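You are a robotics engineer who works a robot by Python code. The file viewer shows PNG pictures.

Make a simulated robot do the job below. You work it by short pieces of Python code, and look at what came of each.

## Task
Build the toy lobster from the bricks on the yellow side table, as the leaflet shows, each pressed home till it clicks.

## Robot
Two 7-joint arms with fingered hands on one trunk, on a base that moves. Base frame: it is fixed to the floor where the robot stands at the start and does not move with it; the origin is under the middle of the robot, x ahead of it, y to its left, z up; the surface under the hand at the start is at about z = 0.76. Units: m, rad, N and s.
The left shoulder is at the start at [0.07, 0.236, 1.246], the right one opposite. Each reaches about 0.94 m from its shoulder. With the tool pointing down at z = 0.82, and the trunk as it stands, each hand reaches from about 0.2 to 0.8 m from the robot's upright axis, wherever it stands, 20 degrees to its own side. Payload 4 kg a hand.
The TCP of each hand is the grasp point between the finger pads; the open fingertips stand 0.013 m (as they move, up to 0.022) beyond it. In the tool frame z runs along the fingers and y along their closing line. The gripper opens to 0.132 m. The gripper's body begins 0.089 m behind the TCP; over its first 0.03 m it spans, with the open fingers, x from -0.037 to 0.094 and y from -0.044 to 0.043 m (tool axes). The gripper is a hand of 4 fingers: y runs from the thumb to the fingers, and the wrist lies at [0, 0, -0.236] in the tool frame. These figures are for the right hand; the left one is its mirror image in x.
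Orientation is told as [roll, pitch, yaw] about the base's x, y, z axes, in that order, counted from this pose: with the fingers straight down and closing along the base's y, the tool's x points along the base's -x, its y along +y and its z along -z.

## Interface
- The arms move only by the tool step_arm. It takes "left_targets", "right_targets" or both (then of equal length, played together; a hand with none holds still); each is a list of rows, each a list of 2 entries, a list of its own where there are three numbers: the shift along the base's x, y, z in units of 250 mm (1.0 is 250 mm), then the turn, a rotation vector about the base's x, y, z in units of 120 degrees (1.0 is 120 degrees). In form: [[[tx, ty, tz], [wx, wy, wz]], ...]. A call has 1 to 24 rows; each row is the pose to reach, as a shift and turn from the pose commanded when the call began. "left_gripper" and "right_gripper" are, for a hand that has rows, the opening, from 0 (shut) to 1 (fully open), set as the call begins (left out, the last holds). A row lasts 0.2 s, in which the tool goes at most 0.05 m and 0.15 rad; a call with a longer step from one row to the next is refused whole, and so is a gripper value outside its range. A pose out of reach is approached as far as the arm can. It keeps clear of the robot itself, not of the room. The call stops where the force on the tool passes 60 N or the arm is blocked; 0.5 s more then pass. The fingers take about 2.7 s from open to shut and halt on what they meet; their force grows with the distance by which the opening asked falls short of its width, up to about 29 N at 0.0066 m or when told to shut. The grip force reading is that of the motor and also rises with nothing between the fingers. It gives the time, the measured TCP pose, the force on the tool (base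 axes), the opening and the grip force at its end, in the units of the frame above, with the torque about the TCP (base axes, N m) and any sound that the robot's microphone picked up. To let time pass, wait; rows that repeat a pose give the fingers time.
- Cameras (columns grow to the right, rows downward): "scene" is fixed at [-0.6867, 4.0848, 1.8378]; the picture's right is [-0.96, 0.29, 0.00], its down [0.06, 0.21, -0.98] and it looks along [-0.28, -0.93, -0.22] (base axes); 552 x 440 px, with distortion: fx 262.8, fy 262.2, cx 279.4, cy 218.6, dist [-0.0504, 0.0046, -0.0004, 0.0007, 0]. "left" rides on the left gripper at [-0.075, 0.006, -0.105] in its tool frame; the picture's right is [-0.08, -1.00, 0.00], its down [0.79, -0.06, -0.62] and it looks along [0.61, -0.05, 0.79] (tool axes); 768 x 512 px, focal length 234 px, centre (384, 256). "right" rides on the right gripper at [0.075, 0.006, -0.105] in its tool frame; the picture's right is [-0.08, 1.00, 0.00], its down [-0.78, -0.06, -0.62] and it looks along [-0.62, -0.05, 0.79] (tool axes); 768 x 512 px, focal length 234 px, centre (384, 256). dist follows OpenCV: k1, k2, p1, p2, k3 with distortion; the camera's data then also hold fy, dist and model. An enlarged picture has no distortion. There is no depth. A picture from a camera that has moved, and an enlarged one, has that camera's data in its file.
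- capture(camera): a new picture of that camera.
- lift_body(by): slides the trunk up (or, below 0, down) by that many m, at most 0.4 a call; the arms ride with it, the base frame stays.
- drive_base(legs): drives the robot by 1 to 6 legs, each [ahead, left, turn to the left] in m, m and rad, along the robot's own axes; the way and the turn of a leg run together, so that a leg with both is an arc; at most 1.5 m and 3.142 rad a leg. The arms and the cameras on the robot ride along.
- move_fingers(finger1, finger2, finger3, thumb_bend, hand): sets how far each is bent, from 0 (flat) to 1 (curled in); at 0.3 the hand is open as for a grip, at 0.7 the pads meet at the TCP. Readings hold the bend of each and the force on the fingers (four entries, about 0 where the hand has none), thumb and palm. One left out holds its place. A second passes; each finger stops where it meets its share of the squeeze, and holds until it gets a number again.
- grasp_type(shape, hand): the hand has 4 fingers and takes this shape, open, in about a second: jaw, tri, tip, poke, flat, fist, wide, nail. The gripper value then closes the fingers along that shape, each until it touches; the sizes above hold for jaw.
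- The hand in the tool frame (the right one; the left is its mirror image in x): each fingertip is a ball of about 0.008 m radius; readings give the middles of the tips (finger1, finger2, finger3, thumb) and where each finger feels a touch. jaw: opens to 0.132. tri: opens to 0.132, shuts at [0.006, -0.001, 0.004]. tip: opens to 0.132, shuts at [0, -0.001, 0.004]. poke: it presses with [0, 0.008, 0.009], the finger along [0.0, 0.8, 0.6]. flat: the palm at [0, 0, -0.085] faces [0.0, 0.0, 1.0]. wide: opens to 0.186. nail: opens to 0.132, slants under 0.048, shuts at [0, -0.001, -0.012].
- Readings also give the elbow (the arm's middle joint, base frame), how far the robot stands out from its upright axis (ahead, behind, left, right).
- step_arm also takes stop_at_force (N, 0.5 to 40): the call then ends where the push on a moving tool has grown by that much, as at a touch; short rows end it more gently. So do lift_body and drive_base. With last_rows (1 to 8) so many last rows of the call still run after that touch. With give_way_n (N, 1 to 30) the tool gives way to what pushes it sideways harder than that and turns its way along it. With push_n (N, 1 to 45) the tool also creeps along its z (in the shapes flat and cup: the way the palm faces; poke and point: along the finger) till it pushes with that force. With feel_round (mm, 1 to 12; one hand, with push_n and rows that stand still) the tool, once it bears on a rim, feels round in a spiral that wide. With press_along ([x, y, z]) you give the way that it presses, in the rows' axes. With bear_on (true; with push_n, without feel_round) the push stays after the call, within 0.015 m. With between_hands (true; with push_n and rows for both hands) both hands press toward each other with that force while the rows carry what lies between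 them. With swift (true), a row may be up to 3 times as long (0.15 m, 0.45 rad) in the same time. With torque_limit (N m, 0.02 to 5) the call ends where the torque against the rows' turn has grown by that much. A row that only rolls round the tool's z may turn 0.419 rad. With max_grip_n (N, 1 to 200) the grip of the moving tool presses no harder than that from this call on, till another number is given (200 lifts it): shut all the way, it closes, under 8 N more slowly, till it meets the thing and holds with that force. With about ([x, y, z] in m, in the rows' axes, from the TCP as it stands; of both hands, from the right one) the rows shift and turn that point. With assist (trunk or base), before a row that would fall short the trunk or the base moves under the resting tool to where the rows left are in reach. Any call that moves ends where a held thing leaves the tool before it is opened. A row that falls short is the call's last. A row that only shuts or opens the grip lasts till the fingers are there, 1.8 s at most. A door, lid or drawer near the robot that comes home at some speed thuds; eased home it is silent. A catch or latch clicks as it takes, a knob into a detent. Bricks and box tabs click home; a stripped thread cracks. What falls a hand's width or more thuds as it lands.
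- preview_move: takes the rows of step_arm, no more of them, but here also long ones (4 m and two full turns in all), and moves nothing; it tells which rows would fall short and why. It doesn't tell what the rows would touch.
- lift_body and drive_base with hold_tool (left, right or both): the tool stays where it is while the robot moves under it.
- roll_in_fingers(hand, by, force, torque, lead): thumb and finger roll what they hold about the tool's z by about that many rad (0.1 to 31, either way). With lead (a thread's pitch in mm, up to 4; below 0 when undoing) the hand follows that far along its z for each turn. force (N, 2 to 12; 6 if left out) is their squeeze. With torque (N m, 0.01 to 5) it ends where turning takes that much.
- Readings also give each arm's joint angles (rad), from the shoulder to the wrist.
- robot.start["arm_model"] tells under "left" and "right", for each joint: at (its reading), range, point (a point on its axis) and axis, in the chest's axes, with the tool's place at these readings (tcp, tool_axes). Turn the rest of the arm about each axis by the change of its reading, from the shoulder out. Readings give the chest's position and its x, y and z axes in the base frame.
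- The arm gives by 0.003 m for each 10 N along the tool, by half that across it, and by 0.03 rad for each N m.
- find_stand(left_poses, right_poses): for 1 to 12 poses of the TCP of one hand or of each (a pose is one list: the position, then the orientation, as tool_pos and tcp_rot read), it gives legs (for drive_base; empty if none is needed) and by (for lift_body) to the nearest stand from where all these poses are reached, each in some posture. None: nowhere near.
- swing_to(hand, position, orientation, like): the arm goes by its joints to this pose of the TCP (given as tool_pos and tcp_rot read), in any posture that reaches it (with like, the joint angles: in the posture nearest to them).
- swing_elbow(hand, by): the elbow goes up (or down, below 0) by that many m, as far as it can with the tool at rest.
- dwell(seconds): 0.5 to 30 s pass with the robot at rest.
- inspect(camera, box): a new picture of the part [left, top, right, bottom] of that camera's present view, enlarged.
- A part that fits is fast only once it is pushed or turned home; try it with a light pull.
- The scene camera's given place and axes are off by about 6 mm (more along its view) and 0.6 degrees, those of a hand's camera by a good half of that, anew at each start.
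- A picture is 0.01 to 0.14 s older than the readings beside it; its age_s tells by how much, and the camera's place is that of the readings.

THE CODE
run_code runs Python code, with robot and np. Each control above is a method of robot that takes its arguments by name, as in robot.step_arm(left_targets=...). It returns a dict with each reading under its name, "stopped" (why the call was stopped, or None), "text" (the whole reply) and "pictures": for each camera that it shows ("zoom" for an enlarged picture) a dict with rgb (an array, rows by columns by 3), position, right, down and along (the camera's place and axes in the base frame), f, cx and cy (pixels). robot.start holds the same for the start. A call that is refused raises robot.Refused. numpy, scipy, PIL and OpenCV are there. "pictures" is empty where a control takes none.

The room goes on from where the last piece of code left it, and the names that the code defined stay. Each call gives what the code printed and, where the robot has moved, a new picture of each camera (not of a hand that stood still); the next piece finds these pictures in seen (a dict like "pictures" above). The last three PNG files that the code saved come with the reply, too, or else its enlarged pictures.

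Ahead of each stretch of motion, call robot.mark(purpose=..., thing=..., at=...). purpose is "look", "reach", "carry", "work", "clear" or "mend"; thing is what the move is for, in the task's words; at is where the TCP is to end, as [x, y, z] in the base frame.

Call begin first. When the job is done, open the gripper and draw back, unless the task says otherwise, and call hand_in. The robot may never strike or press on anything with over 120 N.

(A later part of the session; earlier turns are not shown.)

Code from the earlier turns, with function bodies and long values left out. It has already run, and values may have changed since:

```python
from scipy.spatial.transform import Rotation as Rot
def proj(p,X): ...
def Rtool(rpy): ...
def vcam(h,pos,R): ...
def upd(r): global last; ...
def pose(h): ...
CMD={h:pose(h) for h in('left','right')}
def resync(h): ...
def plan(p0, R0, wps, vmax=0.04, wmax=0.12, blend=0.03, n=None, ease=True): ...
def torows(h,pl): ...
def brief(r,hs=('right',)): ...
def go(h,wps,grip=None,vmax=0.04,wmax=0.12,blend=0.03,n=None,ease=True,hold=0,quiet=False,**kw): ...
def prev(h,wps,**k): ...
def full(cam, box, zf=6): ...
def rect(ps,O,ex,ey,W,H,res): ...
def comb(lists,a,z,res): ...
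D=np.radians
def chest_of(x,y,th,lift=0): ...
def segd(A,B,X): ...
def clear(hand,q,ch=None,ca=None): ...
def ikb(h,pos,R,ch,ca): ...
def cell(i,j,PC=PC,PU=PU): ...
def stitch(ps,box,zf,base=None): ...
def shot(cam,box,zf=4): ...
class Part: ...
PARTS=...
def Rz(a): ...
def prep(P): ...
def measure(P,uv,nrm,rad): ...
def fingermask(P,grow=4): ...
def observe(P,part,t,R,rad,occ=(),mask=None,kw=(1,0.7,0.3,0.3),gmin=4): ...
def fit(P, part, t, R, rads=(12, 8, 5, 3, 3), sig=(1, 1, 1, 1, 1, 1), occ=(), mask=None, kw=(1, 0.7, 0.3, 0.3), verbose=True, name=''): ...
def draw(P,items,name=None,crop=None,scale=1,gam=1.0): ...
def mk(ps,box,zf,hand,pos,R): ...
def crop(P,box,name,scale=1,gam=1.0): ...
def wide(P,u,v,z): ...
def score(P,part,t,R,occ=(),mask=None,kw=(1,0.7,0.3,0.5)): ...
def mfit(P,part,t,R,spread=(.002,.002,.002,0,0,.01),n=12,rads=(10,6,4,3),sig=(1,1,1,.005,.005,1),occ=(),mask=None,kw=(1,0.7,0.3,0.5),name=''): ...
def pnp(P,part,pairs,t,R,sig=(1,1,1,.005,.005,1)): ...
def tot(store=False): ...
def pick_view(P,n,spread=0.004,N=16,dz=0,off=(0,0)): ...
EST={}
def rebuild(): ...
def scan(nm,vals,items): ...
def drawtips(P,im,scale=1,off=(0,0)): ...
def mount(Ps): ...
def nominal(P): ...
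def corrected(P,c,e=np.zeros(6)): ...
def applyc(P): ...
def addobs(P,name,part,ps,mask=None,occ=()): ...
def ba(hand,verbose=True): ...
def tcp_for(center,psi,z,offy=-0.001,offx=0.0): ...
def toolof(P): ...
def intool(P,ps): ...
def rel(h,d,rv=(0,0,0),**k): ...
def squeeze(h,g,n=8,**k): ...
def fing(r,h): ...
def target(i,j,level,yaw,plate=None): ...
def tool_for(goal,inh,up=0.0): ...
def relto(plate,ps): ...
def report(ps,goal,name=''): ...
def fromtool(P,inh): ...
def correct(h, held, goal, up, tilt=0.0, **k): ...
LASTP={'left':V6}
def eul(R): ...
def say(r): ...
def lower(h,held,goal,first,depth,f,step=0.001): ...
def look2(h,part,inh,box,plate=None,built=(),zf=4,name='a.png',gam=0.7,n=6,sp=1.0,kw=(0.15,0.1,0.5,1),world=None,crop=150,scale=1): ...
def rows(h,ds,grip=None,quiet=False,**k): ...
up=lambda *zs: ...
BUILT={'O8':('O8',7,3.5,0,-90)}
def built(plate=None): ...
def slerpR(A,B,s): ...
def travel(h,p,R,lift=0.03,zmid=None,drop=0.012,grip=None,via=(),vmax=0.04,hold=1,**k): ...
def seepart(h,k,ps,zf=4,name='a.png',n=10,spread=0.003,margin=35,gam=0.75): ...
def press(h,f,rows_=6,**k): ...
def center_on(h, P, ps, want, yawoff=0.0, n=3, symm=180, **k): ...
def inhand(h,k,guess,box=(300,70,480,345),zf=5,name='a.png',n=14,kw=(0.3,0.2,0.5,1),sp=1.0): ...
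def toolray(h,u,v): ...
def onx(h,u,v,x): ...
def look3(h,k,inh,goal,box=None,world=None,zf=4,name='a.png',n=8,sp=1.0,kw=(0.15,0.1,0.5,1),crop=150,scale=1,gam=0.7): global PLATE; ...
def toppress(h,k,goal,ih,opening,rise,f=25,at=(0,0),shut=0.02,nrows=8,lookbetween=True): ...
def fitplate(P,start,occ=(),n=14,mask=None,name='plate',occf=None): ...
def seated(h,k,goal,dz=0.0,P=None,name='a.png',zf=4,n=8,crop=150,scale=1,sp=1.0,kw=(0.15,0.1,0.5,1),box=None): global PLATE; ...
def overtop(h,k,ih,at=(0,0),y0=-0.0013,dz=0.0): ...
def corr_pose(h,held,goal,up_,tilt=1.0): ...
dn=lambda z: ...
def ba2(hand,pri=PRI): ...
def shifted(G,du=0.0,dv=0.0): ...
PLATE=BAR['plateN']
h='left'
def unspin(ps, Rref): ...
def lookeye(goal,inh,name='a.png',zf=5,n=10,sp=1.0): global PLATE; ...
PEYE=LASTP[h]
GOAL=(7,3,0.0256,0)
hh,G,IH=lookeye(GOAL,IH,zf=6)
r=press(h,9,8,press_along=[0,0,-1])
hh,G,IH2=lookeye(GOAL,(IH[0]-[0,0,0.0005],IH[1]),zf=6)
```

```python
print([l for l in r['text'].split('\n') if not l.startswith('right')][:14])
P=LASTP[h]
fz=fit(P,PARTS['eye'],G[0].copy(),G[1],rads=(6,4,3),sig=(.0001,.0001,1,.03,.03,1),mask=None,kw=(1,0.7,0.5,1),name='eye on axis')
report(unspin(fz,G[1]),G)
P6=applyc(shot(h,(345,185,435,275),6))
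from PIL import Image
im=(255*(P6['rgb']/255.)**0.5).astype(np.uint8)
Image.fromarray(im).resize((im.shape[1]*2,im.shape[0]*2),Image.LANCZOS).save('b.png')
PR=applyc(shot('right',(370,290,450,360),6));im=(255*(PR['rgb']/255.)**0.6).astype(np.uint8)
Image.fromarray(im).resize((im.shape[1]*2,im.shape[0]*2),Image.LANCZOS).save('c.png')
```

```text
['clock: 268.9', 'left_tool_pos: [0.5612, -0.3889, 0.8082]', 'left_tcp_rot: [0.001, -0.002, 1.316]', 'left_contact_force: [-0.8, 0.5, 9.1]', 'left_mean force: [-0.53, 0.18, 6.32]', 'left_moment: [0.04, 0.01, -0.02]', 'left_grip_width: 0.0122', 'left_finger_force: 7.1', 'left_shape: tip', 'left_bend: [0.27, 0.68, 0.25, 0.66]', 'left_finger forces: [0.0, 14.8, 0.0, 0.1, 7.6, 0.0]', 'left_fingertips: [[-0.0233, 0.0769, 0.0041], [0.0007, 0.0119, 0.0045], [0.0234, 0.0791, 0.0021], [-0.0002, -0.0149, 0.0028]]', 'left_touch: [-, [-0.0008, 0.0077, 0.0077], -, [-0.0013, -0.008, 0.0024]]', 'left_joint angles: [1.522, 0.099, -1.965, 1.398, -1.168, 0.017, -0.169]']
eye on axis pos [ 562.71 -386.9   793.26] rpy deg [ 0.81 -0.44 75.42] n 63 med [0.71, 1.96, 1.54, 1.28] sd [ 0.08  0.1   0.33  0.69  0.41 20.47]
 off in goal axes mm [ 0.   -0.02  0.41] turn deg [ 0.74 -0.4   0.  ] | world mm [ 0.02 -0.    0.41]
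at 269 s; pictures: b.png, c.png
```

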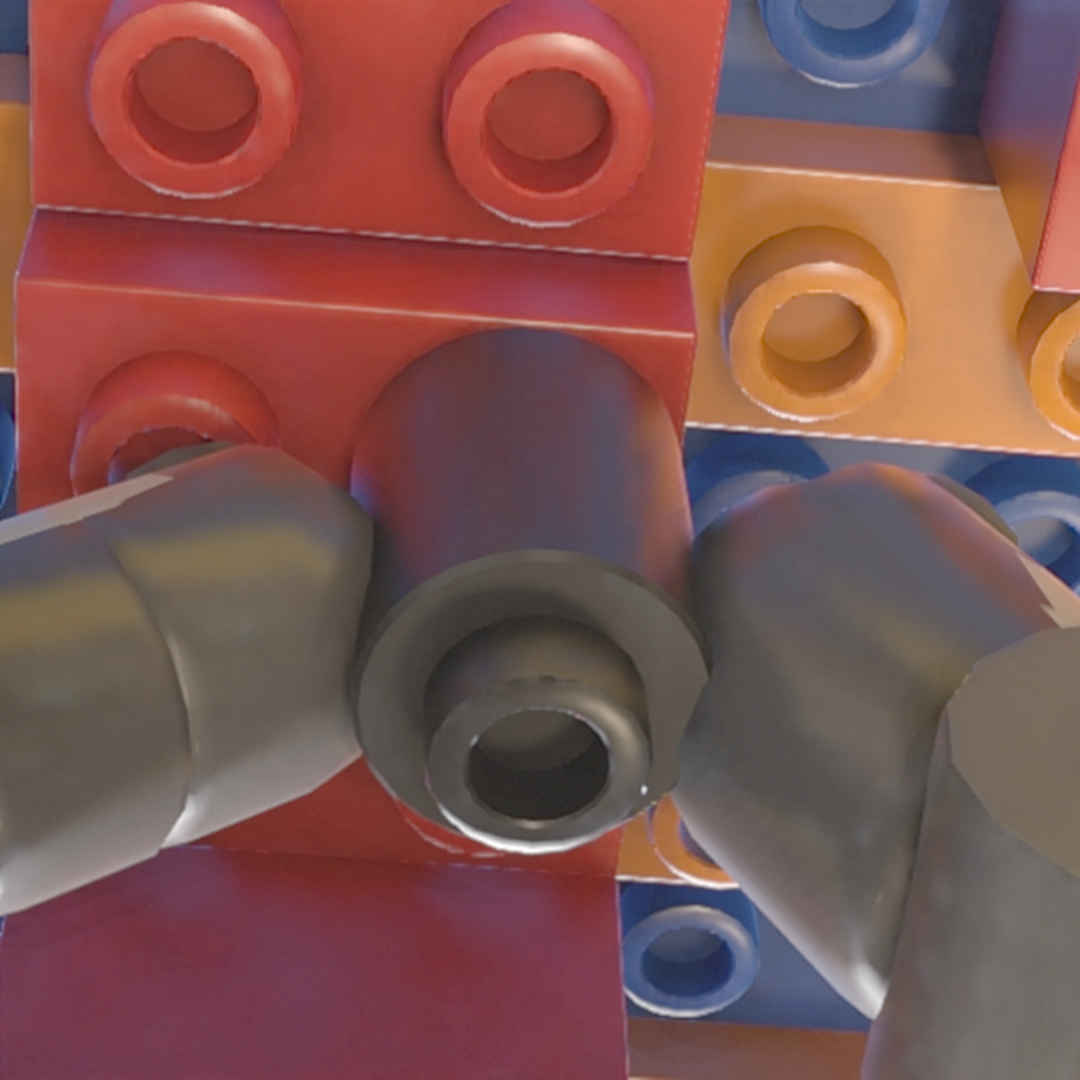

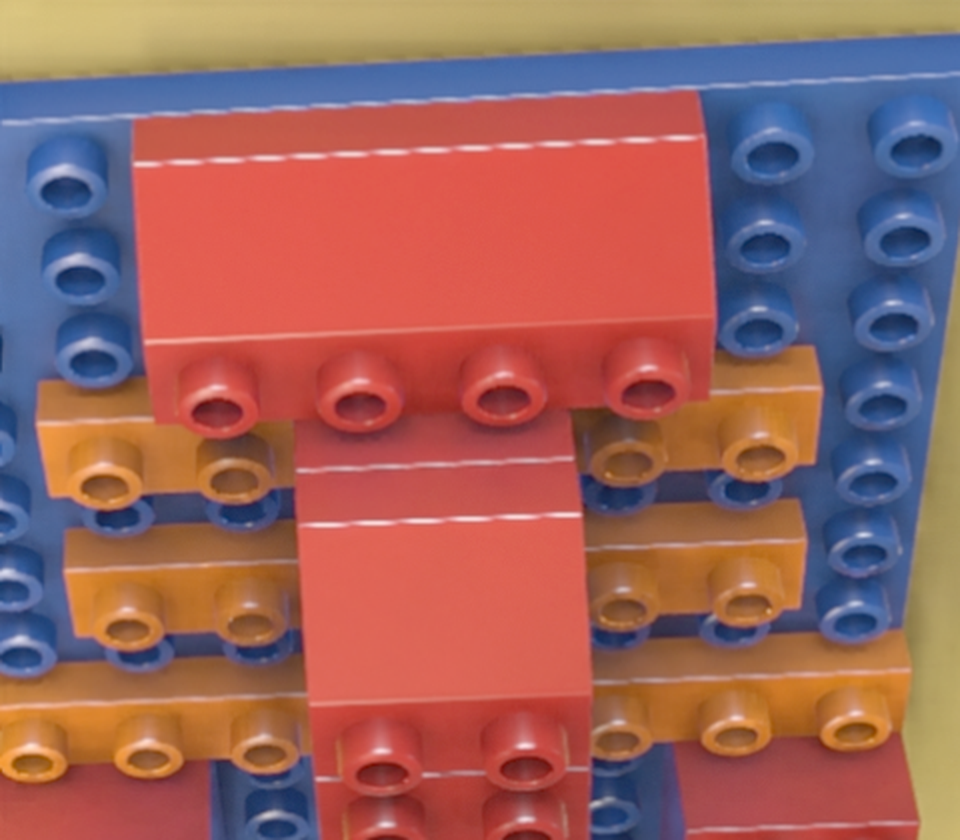

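```python
r=press(h,16,6,press_along=[0,0,-1])
hh,G,IH2=lookeye(GOAL,IH2,zf=6)
fz=fit(LASTP[h],PARTS['eye'],G[0].copy(),G[1],rads=(6,4,3),sig=(.0001,.0001,1,.03,.03,1),mask=None,kw=(1,0.7,0.5,1),name='eye on axis')
report(unspin(fz,G[1]),G)
```

```text
t=270.4 stopped=None
 left pos [0.5631, -0.3885, 0.8074] rot [0.001, -0.002, 1.316] F [-0.8, 1.7, 16.7] M [0.06, 0.14, -0.03] w 0.0129 ff 7.5 q [1.52, 0.096, -1.967, 1.391, -1.166, 0.019, -0.173]
  mean F [-1.32, 1.62, 14.44]
[[-0.0233, 0.0769, 0.0041], [0.0007, 0.0119, 0.0045], [0.0229, 0.0782, 0.0044], [-0.0002, -0.0149, 0.0028]] [0.0, 21.3, 0.0, 0.0, 8.2, 0.0] [None, [-0.0008, 0.0093, 0.0076], None, [-0.001, -0.0077, 0.0027]] [0.27, 0.68, 0.26, 0.66]
held scores [36, 35, 34, 33, 32, 32, 32, 27]
held pos [ 562.61 -387.81  790.79] rpy deg [ 1.63 -1.57 90.29] n 68 med [0.51, 0.53, 0.46, 0.3] sd [ 0.12  0.43  0.82  1.06  1.05 34.35]
plate scores [(550, 0.51), (549, 0.53)]
plate pos [ 548.74 -408.52  759.3 ] rpy deg [6.000e-02 6.000e-02 7.495e+01] n 1116 med [1.45, None, 0.34, 0.63] sd [0.03 0.03 0.05 0.04 0.05 0.02]
in tool [-0.57 -0.97 17.85] [-178.41    1.67  164.86]
 off in goal axes mm [-0.43  0.01 -0.47] turn deg [ 1.77 -1.39 15.37] | world mm [-0.12 -0.41 -0.47]
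=> off in goal axes mm [-0.43  0.01 -0.47] turn deg [ 1.93 -1.14 -0.  ] | world mm [-0.12 -0.41 -0.47]
eye on axis pos [ 562.76 -387.4   791.7 ] rpy deg [ 0.74 -0.16 75.19] n 60 med [0.65, 0.91, 1.64, 1.45] sd [ 0.08  0.1   0.33  0.76  0.39 12.9 ]
 off in goal axes mm [ 0.   -0.02  0.44] turn deg [ 0.69 -0.22 -0.  ] | world mm [ 0.02 -0.    0.44]
at 270 s; pictures: scene, a.png
```

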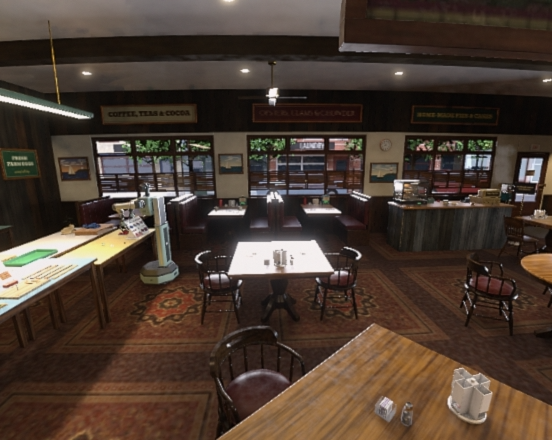

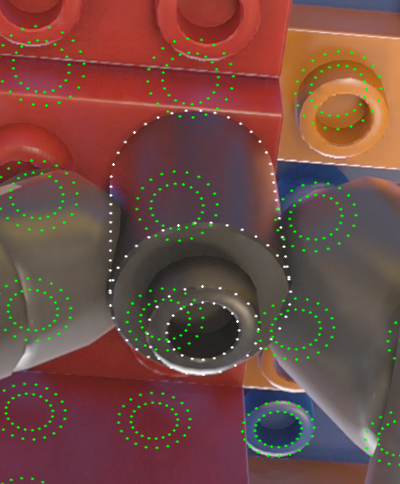

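```python
print(CMD[h][0])
r=rows(h,up(3,5.5,6.5,11,21,27.5),grip=0.17);resync(h)
hh,G,ih=seated(h,'eye',GOAL,0.0004,kw=(1,0.7,0.5,1),zf=6,crop=110,sp=0.6)
fz=fit(LASTP[h],PARTS['eye'],G[0].copy(),G[1],rads=(6,4,3),sig=(.0001,.0001,1,.03,.03,1),mask=None,kw=(1,0.7,0.5,1),name='eye on axis')
report(unspin(fz,G[1]),G);ih=intool(LASTP[h],fz);print(ih[0],overtop(h,'eye',ih))
```

```text
[ 0.56322  -0.388755  0.801221]
t=272.0 stopped=None
 left pos [0.5628, -0.389, 0.8286] rot [0.0, -0.002, 1.314] F [-0.5, -0.7, -0.3] M [0.01, 0.04, 0.01] w 0.0235 ff 0.1 q [1.555, 0.113, -1.939, 1.435, -1.199, 0.03, -0.15]
[[-0.0234, 0.096, -0.0075], [-0.0005, 0.0179, 0.0049], [0.0227, 0.0987, -0.0084], [0.0001, -0.0203, 0.003]] [0.0, 0.1, 0.0, 0.1, 0.0, 0.1] None [0.08, 0.64, 0.05, 0.63]
plate scores [(603, 0.44), (207, 1.41)]
plate pos [ 548.95 -406.45  760.15] rpy deg [ 0.12 -0.14 74.89] n 1150 med [1.32, None, 0.35, 0.51] sd [0.03 0.03 0.06 0.05 0.06 0.02]
eye scores [32, 27, 23, 23, 22, 20, 20, 16]
eye pos [ 562.75 -386.67  790.07] rpy deg [ 2.15 -1.22 91.33] n 93 med [2.34, 2.5, 1.33, 1.12] sd [ 0.54  2.93  5.61  1.56  0.87 13.98]
in tool [-0.14 -1.28 40.29] [-177.86    1.19  163.73]
 off in goal axes mm [-1.23 -0.1  -2.12] turn deg [ 2.21 -0.76 16.46] | world mm [-0.22 -1.21 -2.12]
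eye on axis pos [ 562.98 -385.46  792.56] rpy deg [2.010e+00 1.000e-02 8.545e+01] n 101 med [0.86, 0.75, 0.59, 0.47] sd [0.08 0.1  0.34 0.52 0.32 4.19]
 off in goal axes mm [-0.   -0.01  0.37] turn deg [1.85 0.51 0.  ] | world mm [ 0.01 -0.    0.37]
[-0.00136455 -0.00119473  0.0377964 ] [0.00106172 0.00129764 0.        ]
at 272 s; pictures: scene, left, a.png
```

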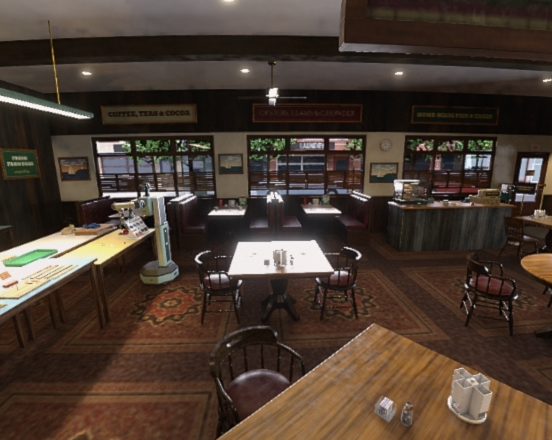

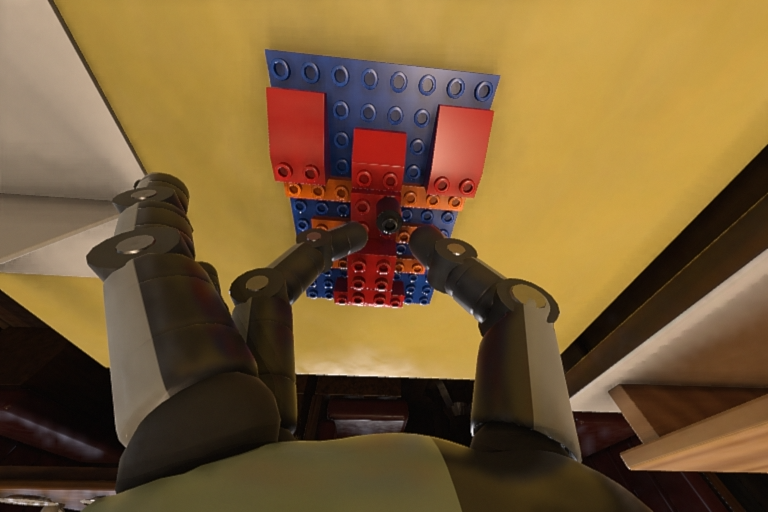

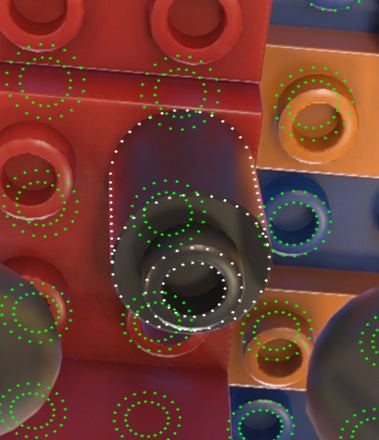

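```python
d=overtop(h,'eye',intool(LASTP[h],G));print(d)
r=rows(h,[d*0.6,d,d],grip=0.0,max_grip_n=12)
r=press(h,12,9,press_along=[0,0,-1])
def onaxis(goal,dz=0.0,zf=6,name='a.png'):
    global PLATE
    C=vcam(h,*pose(h));uv=proj(C,PARTS['plate'].verts@PLATE[1].T+PLATE[0]);lo=np.maximum(uv.min(0)-15,[100,0]);hi=np.minimum(uv.max(0)+15,[700,400])
    P=applyc(shot(h,[lo[0],lo[1],hi[0],hi[1]],zf));LASTP[h]=P
    G=target(*goal);PLATE=fitplate(P,PLATE,[(PARTS['eye'],*G)]+built());G=target(*goal)
    res=[]
    for z0 in (dz,dz+0.001,dz+0.002,dz+0.003):
        fz=fit(P,PARTS['eye'],G[0]+[0,0,z0],G[1],rads=(6,4,3),sig=(.0001,.0001,1,.03,.03,1),mask=None,kw=(1,0.7,0.5,1),verbose=False)
        res.append((score(P,PARTS['eye'],*fz,(),None,(1,0.7,0.5,1)),fz))
    res.sort(key=lambda a:-a[0]);print([round(a[0]) for a in res]);fz=unspin(res[0][1],G[1]);report(fz,G,'eye')
    if name: draw(P,[(PARTS['eye'],*fz,(255,255,255))],name,gam=0.55,crop=130,scale=1.5)
    return fz,G
fz,G=onaxis(GOAL)
```

```text
[0.00027131 0.00129653 0.        ]
t=274.1 stopped=None
 left pos [0.5632, -0.3864, 0.8299] rot [0.0, -0.002, 1.314] F [-0.2, -0.5, -1.0] M [-0.02, 0.01, 0.01] w 0.0001 ff 12.5 q [1.555, 0.12, -1.939, 1.442, -1.199, 0.028, -0.152]
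[[-0.0223, 0.0942, -0.0057], [-0.0001, 0.0057, 0.0044], [0.0223, 0.0948, -0.0066], [0.0, -0.0058, 0.0026]] [0.0, 0.1, 0.0, 0.0, 0.0, 0.0] None [0.1, 0.71, 0.1, 0.7]
t=276.0 stopped=None
 left pos [0.5631, -0.3867, 0.8282] rot [-0.002, 0.002, 1.313] F [-0.7, 3.1, 12.1] M [0.03, -0.06, -0.01] w 0.0001 ff 12.1 q [1.55, 0.117, -1.941, 1.433, -1.196, 0.026, -0.155]
  mean F [-0.28, 1.71, 10.37]
  >> heard: click
[[-0.0236, 0.0785, 0.0044], [-0.0001, 0.0057, 0.0044], [0.023, 0.078, 0.0046], [0.0001, -0.0045, 0.0034]] [0.0, 0.0, 0.0, 0.1, 0.0, 0.0] None [0.26, 0.71, 0.27, 0.7]
plate scores [(509, 0.49), (136, 1.41)]
plate pos [ 550.2  -409.07  760.62] rpy deg [ 6.000e-02 -7.000e-02  7.507e+01] n 1017 med [1.2, None, 0.38, 0.58] sd [0.03 0.03 0.06 0.05 0.07 0.02]
[23, 16, 10, 10]
eye off in goal axes mm [-0.    0.01  0.3 ] turn deg [ 0.02  0.09 -0.  ] | world mm [-0.01  0.    0.3 ]
at 276 s; pictures: scene, left, a.png
```

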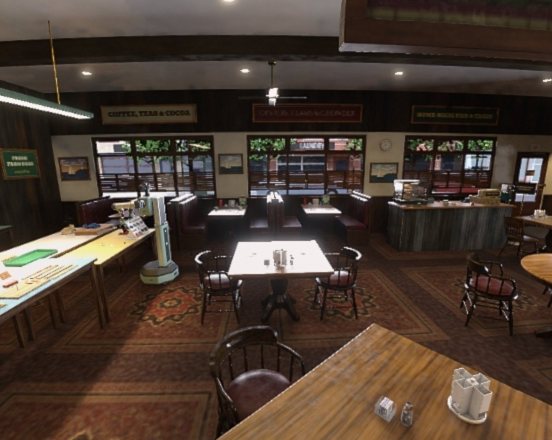

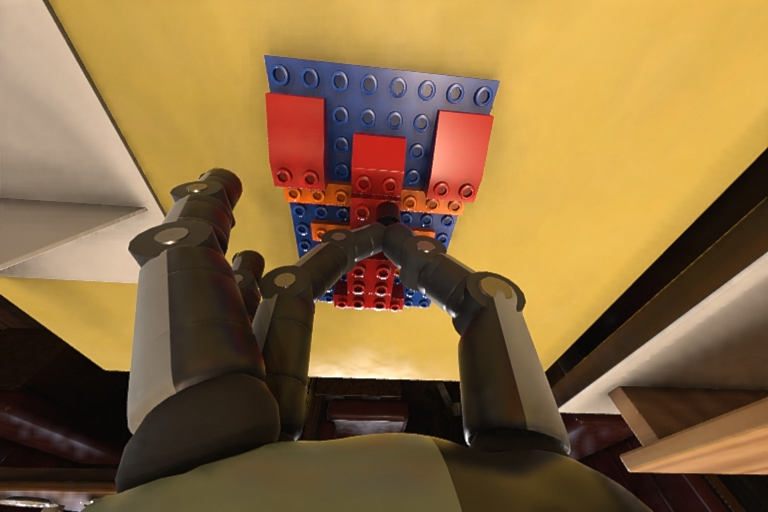

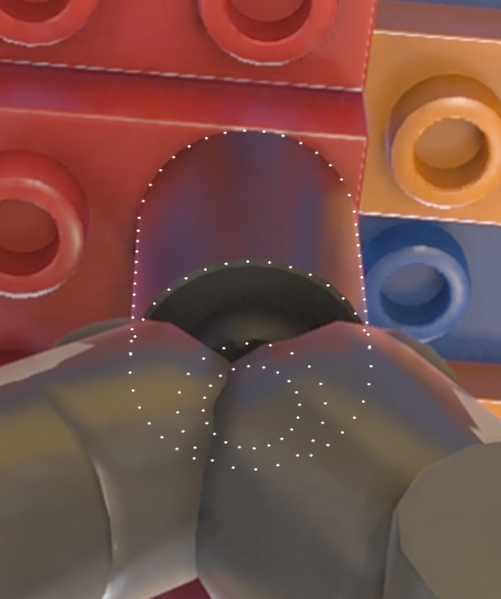

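```python
BUILT['eyeF']=('eye',7,3,0.0256,0)
P=PEYE;tp_,Rt=toolof(P)
cam=Rt.T@(np.array(P['position'])-tp_)
def rayt(u,v):
    d=np.array(P['along'])+np.array(P['right'])*(u-P['cx'])/P['f']+np.array(P['down'])*(v-P['cy'])/P['f'];d=Rt.T@d;return d/np.linalg.norm(d)
from scipy.optimize import least_squares
def fitcap(pts,c0,sgn):
    rays=[rayt(*p) for p in pts]
    def res(x):
        c=np.array([0,c0[1],x[2]]);a=np.array([0,sgn*np.cos(x[0]),-np.sin(x[0])])
        return [abs((c-cam)@np.cross(a,d))/np.linalg.norm(np.cross(a,d))-x[1] for d in rays]
    s=least_squares(res,[0.7,0.008,c0[2]]);return np.degrees(s.x[0]),s.x[1],s.x[2],np.round(s.fun*1e3,2)
print('finger',fitcap([(130,225),(60,248),(180,385),(90,421),(250,353)],(0,0.0133,0.0053),1))
print('thumb',fitcap([(432,366),(480,420),(530,475),(600,250),(635,282)],(0,-0.016,0.003),-1))
# axle caps
for nm,uv,xs in (('finger axle',(323,236),-0.0095),('thumb axle',(446,246),-0.011)):
    u=(uv[0]-330)*6;v=(uv[1]-190)*6;d=rayt(u,v);s=(xs-cam[0])/d[0];print(nm,np.round((cam+s*d)*1e3,1))
```

```text
finger (np.float64(40.87599660000678), np.float64(0.007036959985509571), np.float64(0.0019872766578238597), array([-0.03,  0.03,  0.12, -0.04, -0.07]))
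thumb (np.float64(62.812306077878205), np.float64(0.008686950786260162), np.float64(0.002721237495001429), array([ 0.  ,  0.02, -0.03,  0.05, -0.05]))
finger axle [ -9.5  29.  -11.9]
thumb axle [-11.  -25.5 -15. ]
at 276 s; pictures: none, as the robot has not moved
```

```python
c=EST['e2'][0]
p,R=tcp_for(c,D(45),0.804)
p0,R0=CMD[h]
w=[(p0+[0,0,0.022],R0),(np.array([0.59,-0.25,0.86]),Rtool((0,0,D(70)))),(np.array([0.58,0.02,0.85]),Rtool((0,0,D(58)))),(np.array([0.48,0.16,0.84]),Rtool((0,0,D(49)))),(p+[0.008,-0.003,0.02],R),(p,R)]
t=prev(h,w,vmax=0.045);print(t[:100])
assert t.startswith('every')
robot.mark(purpose='reach',thing='second black eye',at=[float(p[0]),float(p[1]),0.782])
pl=plan(*CMD[h],w,0.045,0.12,0.03,None,True);print(len(pl))
r=rows(h,up(6,14),quiet=True)
r=go(h,[(p0+[0.002,0.006,0.03],R0)]+w[1:],grip=0.23,vmax=0.045,hold=1)
fing(r,h)
V,f=seepart(h,'eye',EST['e2'],zf=6)
```

```text
every row is in reach
left fingertips at the last pose, as now bent (base frame): [[0.366, 0.268, 0.
18
t=281.4 stopped=None
 left pos [0.4067, 0.1976, 0.8029] rot [0.001, 0.004, 0.784] F [-0.6, -0.4, 0.0] M [0.01, -0.03, 0.02] w 0.03 ff 0.0 q [1.494, 2.044, -2.108, 2.224, -1.051, -0.319, -1.929]
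[[-0.0225, 0.1027, -0.0123], [0.0004, 0.0234, 0.0052], [0.0228, 0.1026, -0.0119], [0.0004, -0.0252, 0.0043]] [0.0, 0.0, 0.1, 0.1, 0.1, 0.0] None [0.0, 0.61, 0.01, 0.61]
eye scores [64, 63, 63, 63, 62, 57, 16, 10]
eye pos [406.7  196.1  758.56] rpy deg [-1.000e-02 -6.000e-02 -4.008e+01] n 100 med [0.84, 1.19, 0.81, 0.24] sd [ 0.49  0.59  1.35  0.16  0.16 21.73]
in tool [ 1.78 -0.42 44.66] [-1.7953e+02  5.0000e-02 -9.5000e+01]
at 281 s; pictures: scene, left, a.png
```

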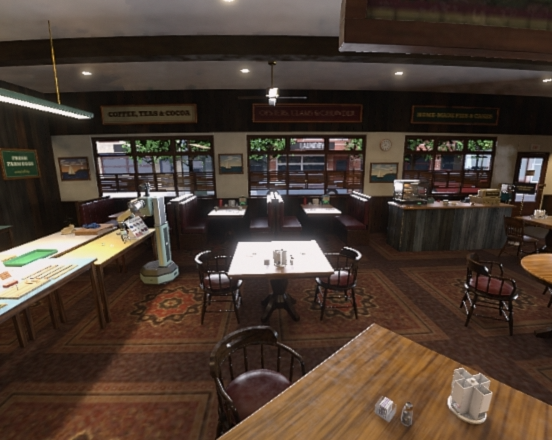

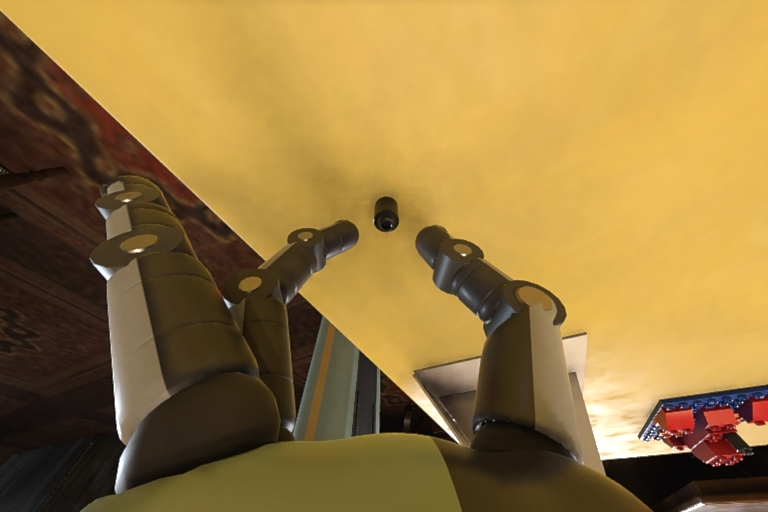

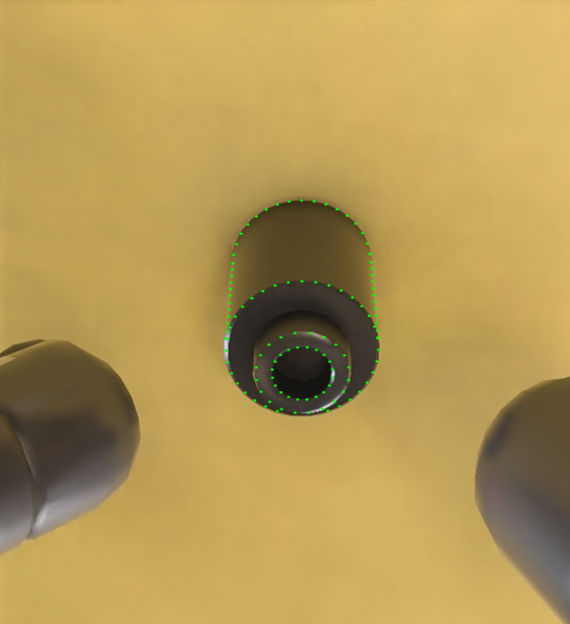

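```python
Rt=toolof(V)[1];ih=intool(V,f)
want=np.array([0.0,-0.001,0.0220])
d=Rt@(ih[0]-want);print(d)
p,R=CMD[h]
r=go(h,[(p+d*[1,1,0.45],R),(p+d,R)],vmax=0.012,blend=0.004,hold=1)
V,f=seepart(h,'eye',f,zf=6,spread=0.0012,margin=45)
```

```text
[-0.00179203 -0.00098637 -0.02264447]
t=282.4 stopped=None
 left pos [0.405, 0.1952, 0.7792] rot [0.001, 0.004, 0.784] F [0.9, -0.4, -0.1] M [0.02, -0.01, 0.0] w 0.03 ff 0.1 q [1.515, 2.005, -2.211, 2.182, -0.965, -0.349, -1.955]
eye scores [57, 57, 56, 56, 55, 54, 54, 54]
eye pos [405.98 196.02 758.65] rpy deg [ -0.04  -0.04 -39.05] n 96 med [1.18, 1.5, 0.81, 0.36] sd [ 0.23  0.28  0.57  0.16  0.16 54.26]
in tool [-0.57 -0.87 20.98] [-1.7954e+02  6.0000e-02 -9.6210e+01]
at 282 s; pictures: scene, left, a.png
```

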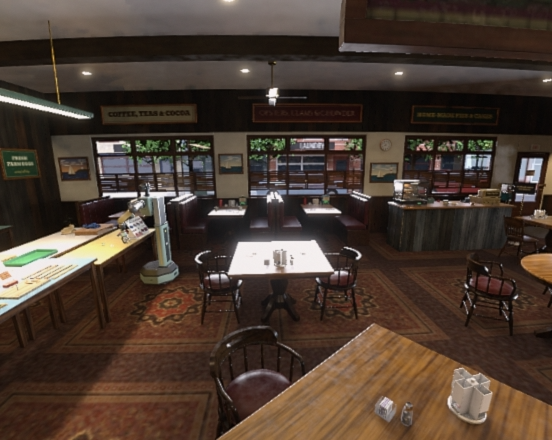

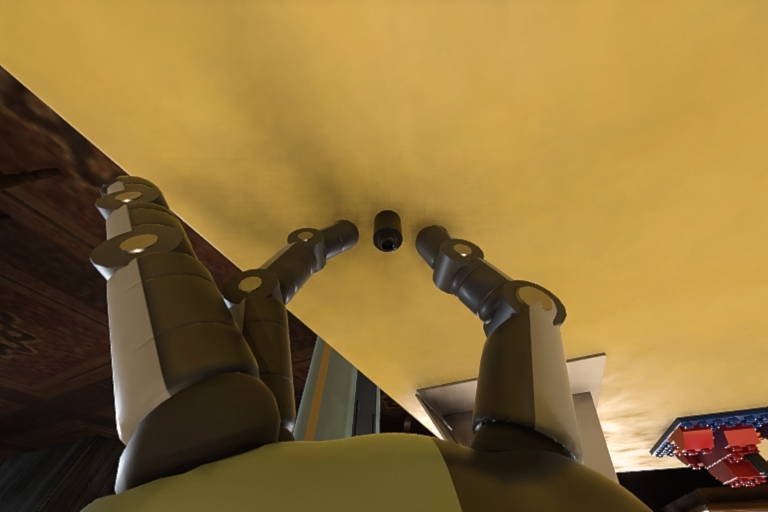

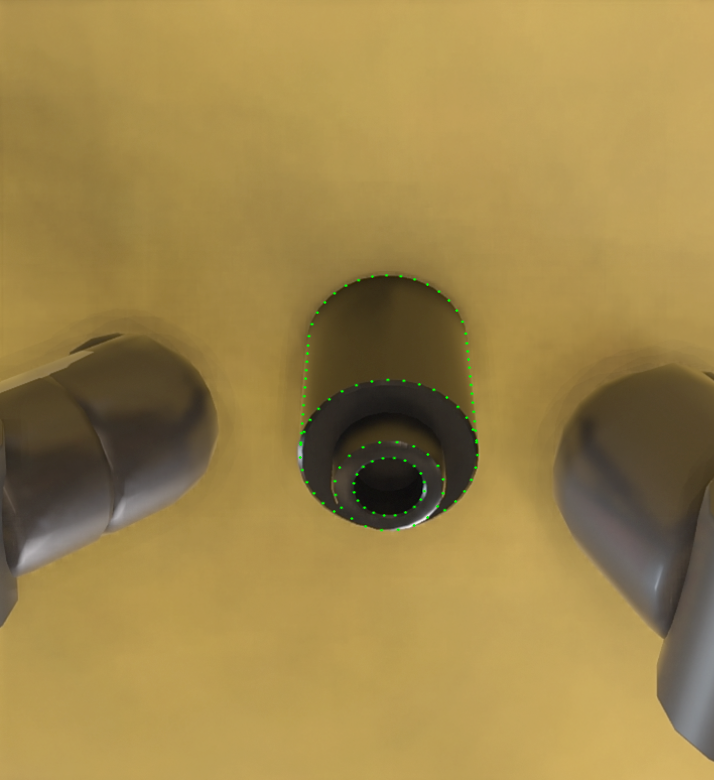

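```python
ih=intool(V,f)
r=squeeze(h,0.0,6.5);fing(r,h)
IH=inhand(h,'eye',ih,box=(330,190,450,275),zf=6,kw=(1,0.7,0.5,1),sp=0.6)
GOAL=(7,4,0.0256,0)
G0=target(*GOAL)
PSI=np.degrees(Rot.from_matrix(PLATE[1]).as_euler('xyz')[2])+180-26+90-360;print(PSI)
R=Rtool((0,0,D(PSI)));p=G0[0]+[0,0,0.027]-R@IH[0];print(p)
p0,R0=CMD[h]
w=[(p0+[0,0,0.02],R0),(p0+[0.03,-0.01,0.055],Rtool((0,0,D(42)))),(np.array([0.52,0.14,0.85]),Rtool((0,0,D(30)))),(np.array([0.585,0.02,0.855]),Rtool((0,0,D(15)))),(np.array([0.59,-0.25,0.86]),Rtool((0,0,D(-25)))),(p+PLATE[1]@np.array([0.012,0,0.014]),R),(p,R)]
t=prev(h,w,vmax=0.04);print(t[:300],len(plan(*CMD[h],w,0.04)))
```

```text
t=284.1 stopped=None
 left pos [0.4049, 0.195, 0.7794] rot [0.001, 0.004, 0.784] F [-0.5, 0.2, 0.3] M [-0.03, -0.01, 0.01] w 0.0116 ff 6.8 q [1.515, 2.005, -2.21, 2.182, -0.965, -0.349, -1.955]
[-0.0004, 0.0129, 0.0052] [-0.0001, -0.016, 0.0028] [0.0, 6.0, 0.0, 0.0, 5.9, 0.0] ['left_touch: [-, [-0.0015, 0.0074, 0.0044], -, [-0.0022, -0.0078, 0.0025]]']
[[-0.0233, 0.0923, -0.0036], [-0.0004, 0.0129, 0.0052], [0.0227, 0.0929, -0.004], [-0.0001, -0.016, 0.0028]] [0.0, 6.0, 0.0, 0.0, 5.9, 0.0] [None, [-0.0015, 0.0074, 0.0044], None, [-0.0022, -0.0078, 0.0025]] [0.12, 0.67, 0.11, 0.66]
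held scores [44, 44, 44, 41, 41, 39, 39, 39]
held pos [406.69 195.91 759.74] rpy deg [ -0.3    0.31 -18.61] n 87 med [0.63, 0.27, 0.43, 0.77] sd [ 0.88  1.08  2.38  0.66  0.67 49.46]
in tool [-1.27 -1.38 20.09] [-1.7983e+02 -1.4000e-01 -1.1664e+02]
-40.93238218450324
[ 0.54862888 -0.38199184  0.83974379]
every row is in reach
left fingertips at the last pose, as now bent (base frame): [[0.625, -0.327, 0.842], [0.556, -0.372, 0.833], [0.591, -0.296, 0.842], [0.537, -0.394, 0.835]] 20
at 284 s; pictures: scene, left, a.png
```

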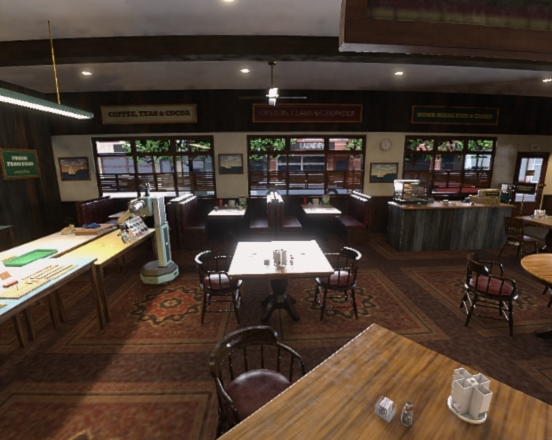

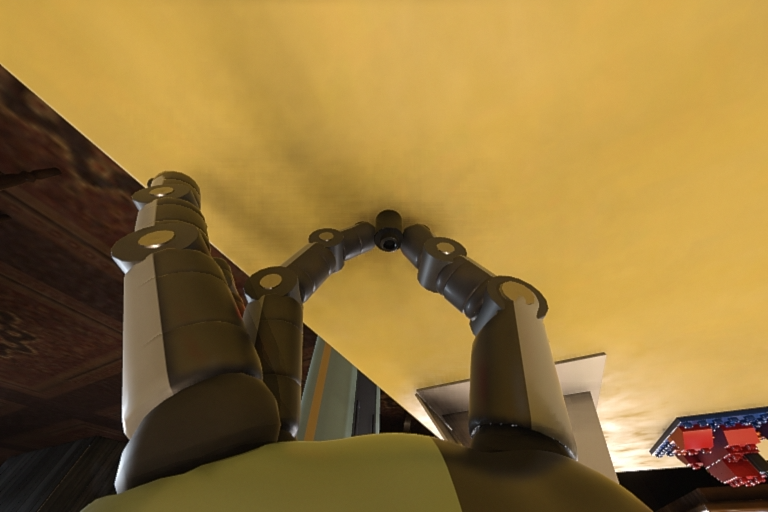

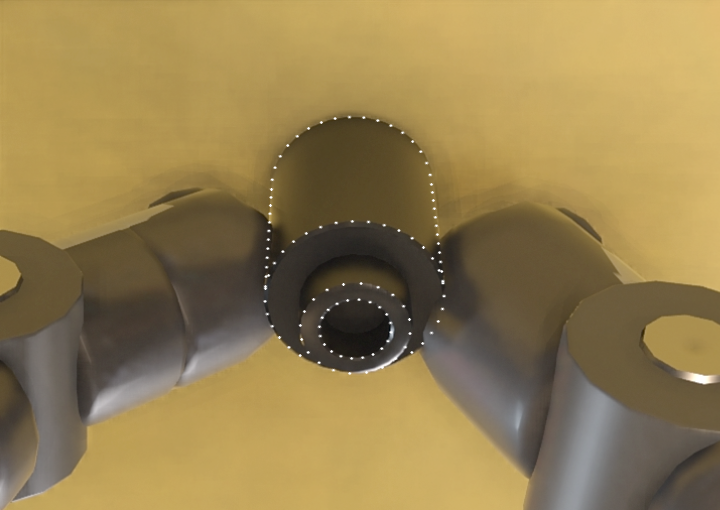

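```python
robot.mark(purpose='carry',thing='second black eye',at=[float(x) for x in p-[0,0,0.027]])
r=rel(h,[0,0,0.02],vmax=0.012);fing(r,h)
IH=inhand(h,'eye',IH,box=(330,190,450,275),zf=6,kw=(1,0.7,0.5,1),sp=0.6)
```

```text
t=285.4 stopped=None
 left pos [0.4025, 0.1952, 0.7986] rot [0.001, 0.004, 0.784] F [-0.1, 0.8, -0.2] M [0.02, 0.03, 0.0] w 0.0105 ff 6.9 q [1.494, 2.044, -2.124, 2.225, -1.035, -0.328, -1.932]
[[-0.0231, 0.0788, 0.0046], [-0.0004, 0.0129, 0.0052], [0.0225, 0.0808, 0.0022], [0.0001, -0.0152, 0.0042]] [0.1, 5.9, 0.0, 0.0, 6.0, 0.0] [None, [-0.0013, 0.0067, 0.0061], None, [-0.0012, -0.0082, 0.0032]] [0.25, 0.67, 0.23, 0.66]
held scores [54, 54, 54, 52, 52, 52, 50, 50]
held pos [405.51 196.03 778.74] rpy deg [ -0.23   0.17 -21.17] n 82 med [0.61, 0.49, 0.54, 0.72] sd [ 1.04  1.29  2.83  0.57  0.76 35.1 ]
in tool [-1.28 -1.24 20.32] [-1.7986e+02 -1.1000e-01 -1.1405e+02]
at 285 s; pictures: scene, left, a.png
```

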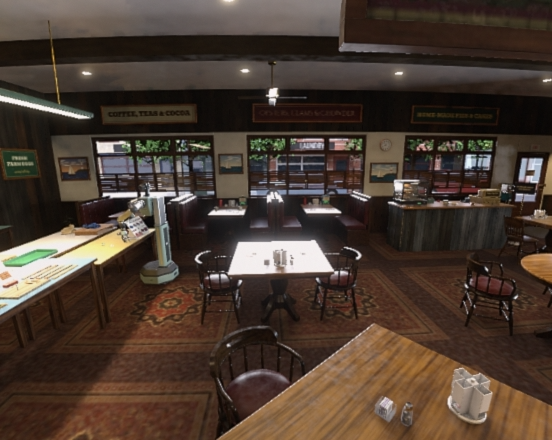

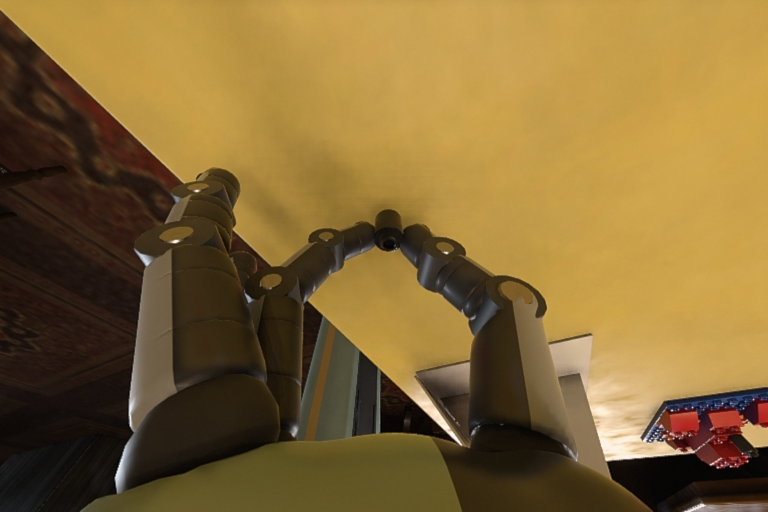

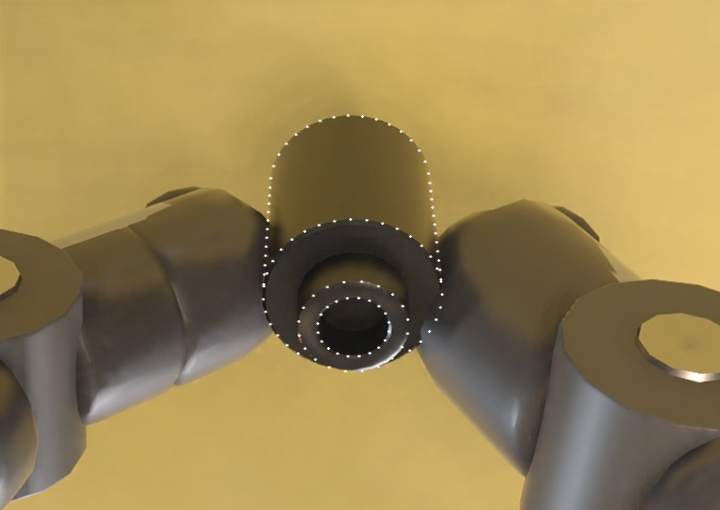

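```python
IH=(np.array([-0.0014,-0.00125,0.0201]),IH[1])
R=Rtool((0,0,D(PSI)));p=shifted(G0,0.003,0.007)[0]+[0,0,0.020]-R@IH[0];print(p)
p0,R0=CMD[h]
w=[(p0+[0.03,-0.01,0.035],Rtool((0,0,D(42)))),(np.array([0.52,0.14,0.85]),Rtool((0,0,D(30)))),(np.array([0.585,0.02,0.855]),Rtool((0,0,D(15)))),(np.array([0.585,-0.25,0.86]),Rtool((0,0,D(-25)))),(p+PLATE[1]@np.array([0.014,0.002,0.016]),R),(p,R)]
t=prev(h,w,vmax=0.04);print(t[:60]);assert t.startswith('every')
r=go(h,w,vmax=0.04,hold=1)
fing(r,h)
hh,G,IH2=lookeye(GOAL,IH,zf=5,sp=0.6)
```

```text
[ 0.54244989 -0.37730189  0.83276779]
every row is in reach
left fingertips at the last pose, as n
t=290.5 stopped=None
 left pos [0.5417, -0.3763, 0.8309] rot [0.002, 0.006, -0.71] F [0.8, 0.4, 0.0] M [-0.05, -0.01, -0.02] w 0.0108 ff 6.1 q [1.56, 0.143, -1.93, 1.538, -1.213, 0.0, -2.108]
[[-0.0231, 0.0788, 0.0046], [-0.0004, 0.0129, 0.0052], [0.0235, 0.078, 0.0042], [0.0001, -0.0149, 0.0033]] [0.0, 6.0, 0.0, 0.1, 6.0, 0.0] [None, [-0.0004, 0.0065, 0.005], None, [-0.0014, -0.0087, 0.0032]] [0.25, 0.67, 0.26, 0.66]
held scores [41, 41, 41, 40, 39, 38, 38, 37]
held pos [ 542.67 -382.36  811.11] rpy deg [   0.37   -1.66 -101.35] n 84 med [0.63, 1.4, 0.84, 1.14] sd [ 1.24  0.84  2.55  0.79  1.25 26.61]
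plate scores [(592, 0.45), (227, 1.2)]
plate pos [ 548.71 -410.48  760.21] rpy deg [-4.000e-02 -3.000e-02  7.508e+01] n 1111 med [1.24, None, 0.42, 0.44] sd [0.03 0.02 0.05 0.08 0.07 0.02]
in tool [-1.32 -1.54 21.46] [-179.37    1.83 -119.33]
 off in goal axes mm [ 1.64  5.04 18.9 ] turn deg [  -2.59   -0.6  -176.4 ] | world mm [-4.46  2.88 18.9 ]
=> off in goal axes mm [ 1.64  5.04 18.9 ] turn deg [-0.44  1.67 -0.  ] | world mm [-4.46  2.88 18.9 ]
at 290 s; pictures: scene, left, a.png
```

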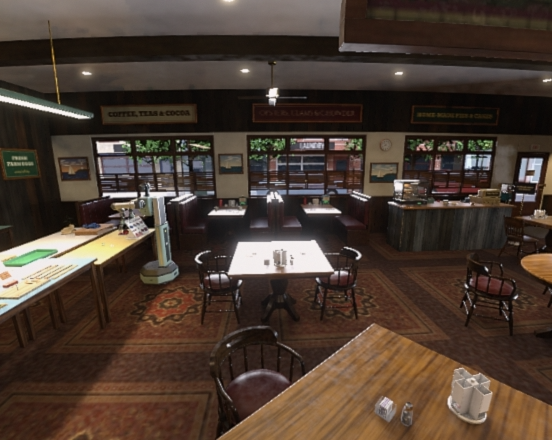

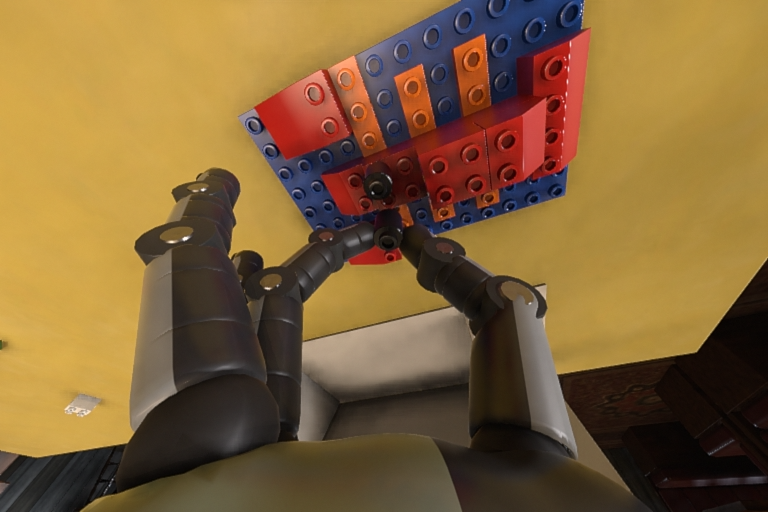

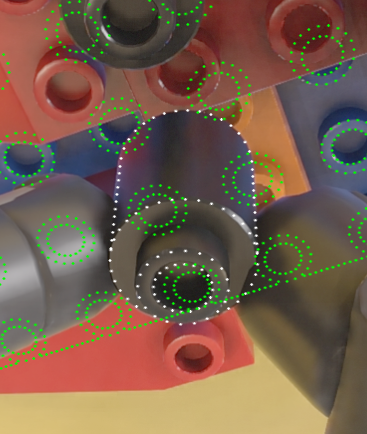

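```python
Pk=LASTP[h]
IH3=inhand(h,'eye',IH,box=(330,190,450,275),zf=6,kw=(1,0.7,0.5,1),sp=0.5,name='a.png')
LASTP[h]=Pk
fz=fit(Pk,PARTS['eye'],*target(7,3,0.0256,0),rads=(6,4,3),sig=(.0001,.0001,1,.03,.03,1),mask=None,kw=(1,0.7,0.5,1),name='first eye')
report(unspin(fz,G[1]),target(7,3,0.0256,0))
for k in ('B22','back','B26','head'):
    kk,i,j,l,y=BUILT[k];Gk=target(i,j,l,y)
    occ=[b for n_,b in zip(BUILT,built()) if n_!=k]
    fk=fit(Pk,PARTS[kk],*Gk,rads=(4,3),sig=(1,1,1,.03,.03,1),mask=fingermask(Pk),occ=occ,kw=(1,0.5,0.5,1),verbose=False);report(fk,Gk,k)
im=(255*(Pk['rgb']/255.)**0.7).astype(np.uint8);Image.fromarray(im).save('b.png');print(im.shape)
```

```text
held scores [44, 43, 40, 39, 38, 36, 36, 36]
held pos [ 542.13 -382.02  809.77] rpy deg [ -0.71  -2.64 -58.61] n 81 med [1.56, 0.7, 1.76, 0.59] sd [ 1.67  1.13  3.42  0.8   1.74 21.74]
in tool [-0.69 -1.63 22.81] [ 179.36    2.94 -162.08]
first eye pos [ 562.61 -389.34  792.43] rpy deg [ 0.33 -0.13 72.49] n 102 med [0.58, 0.33, 0.99, 0.61] sd [0.09 0.09 0.47 0.39 0.42 6.16]
 off in goal axes mm [ 0.02 -0.01  0.21] turn deg [ 0.36 -0.11 -0.  ] | world mm [0.01 0.02 0.21]
B22 off in goal axes mm [0.11 0.   0.28] turn deg [ 0.4  -0.13 -0.09] | world mm [0.02 0.11 0.28]
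back off in goal axes mm [ 0.03 -0.13 -0.12] turn deg [-0.28 -0.03 -0.21] | world mm [-0.13  0.01 -0.12]
B26 off in goal axes mm [ 0.11 -0.01 -0.2 ] turn deg [-0.18 -0.01  0.01] | world mm [ 0.04  0.1  -0.2 ]
head off in goal axes mm [-0.07 -0.08  0.42] turn deg [ 0.04 -0.3   0.02] | world mm [ 0.06 -0.08  0.42]
(1600, 1815, 3)
at 290 s; pictures: a.png, b.png
```

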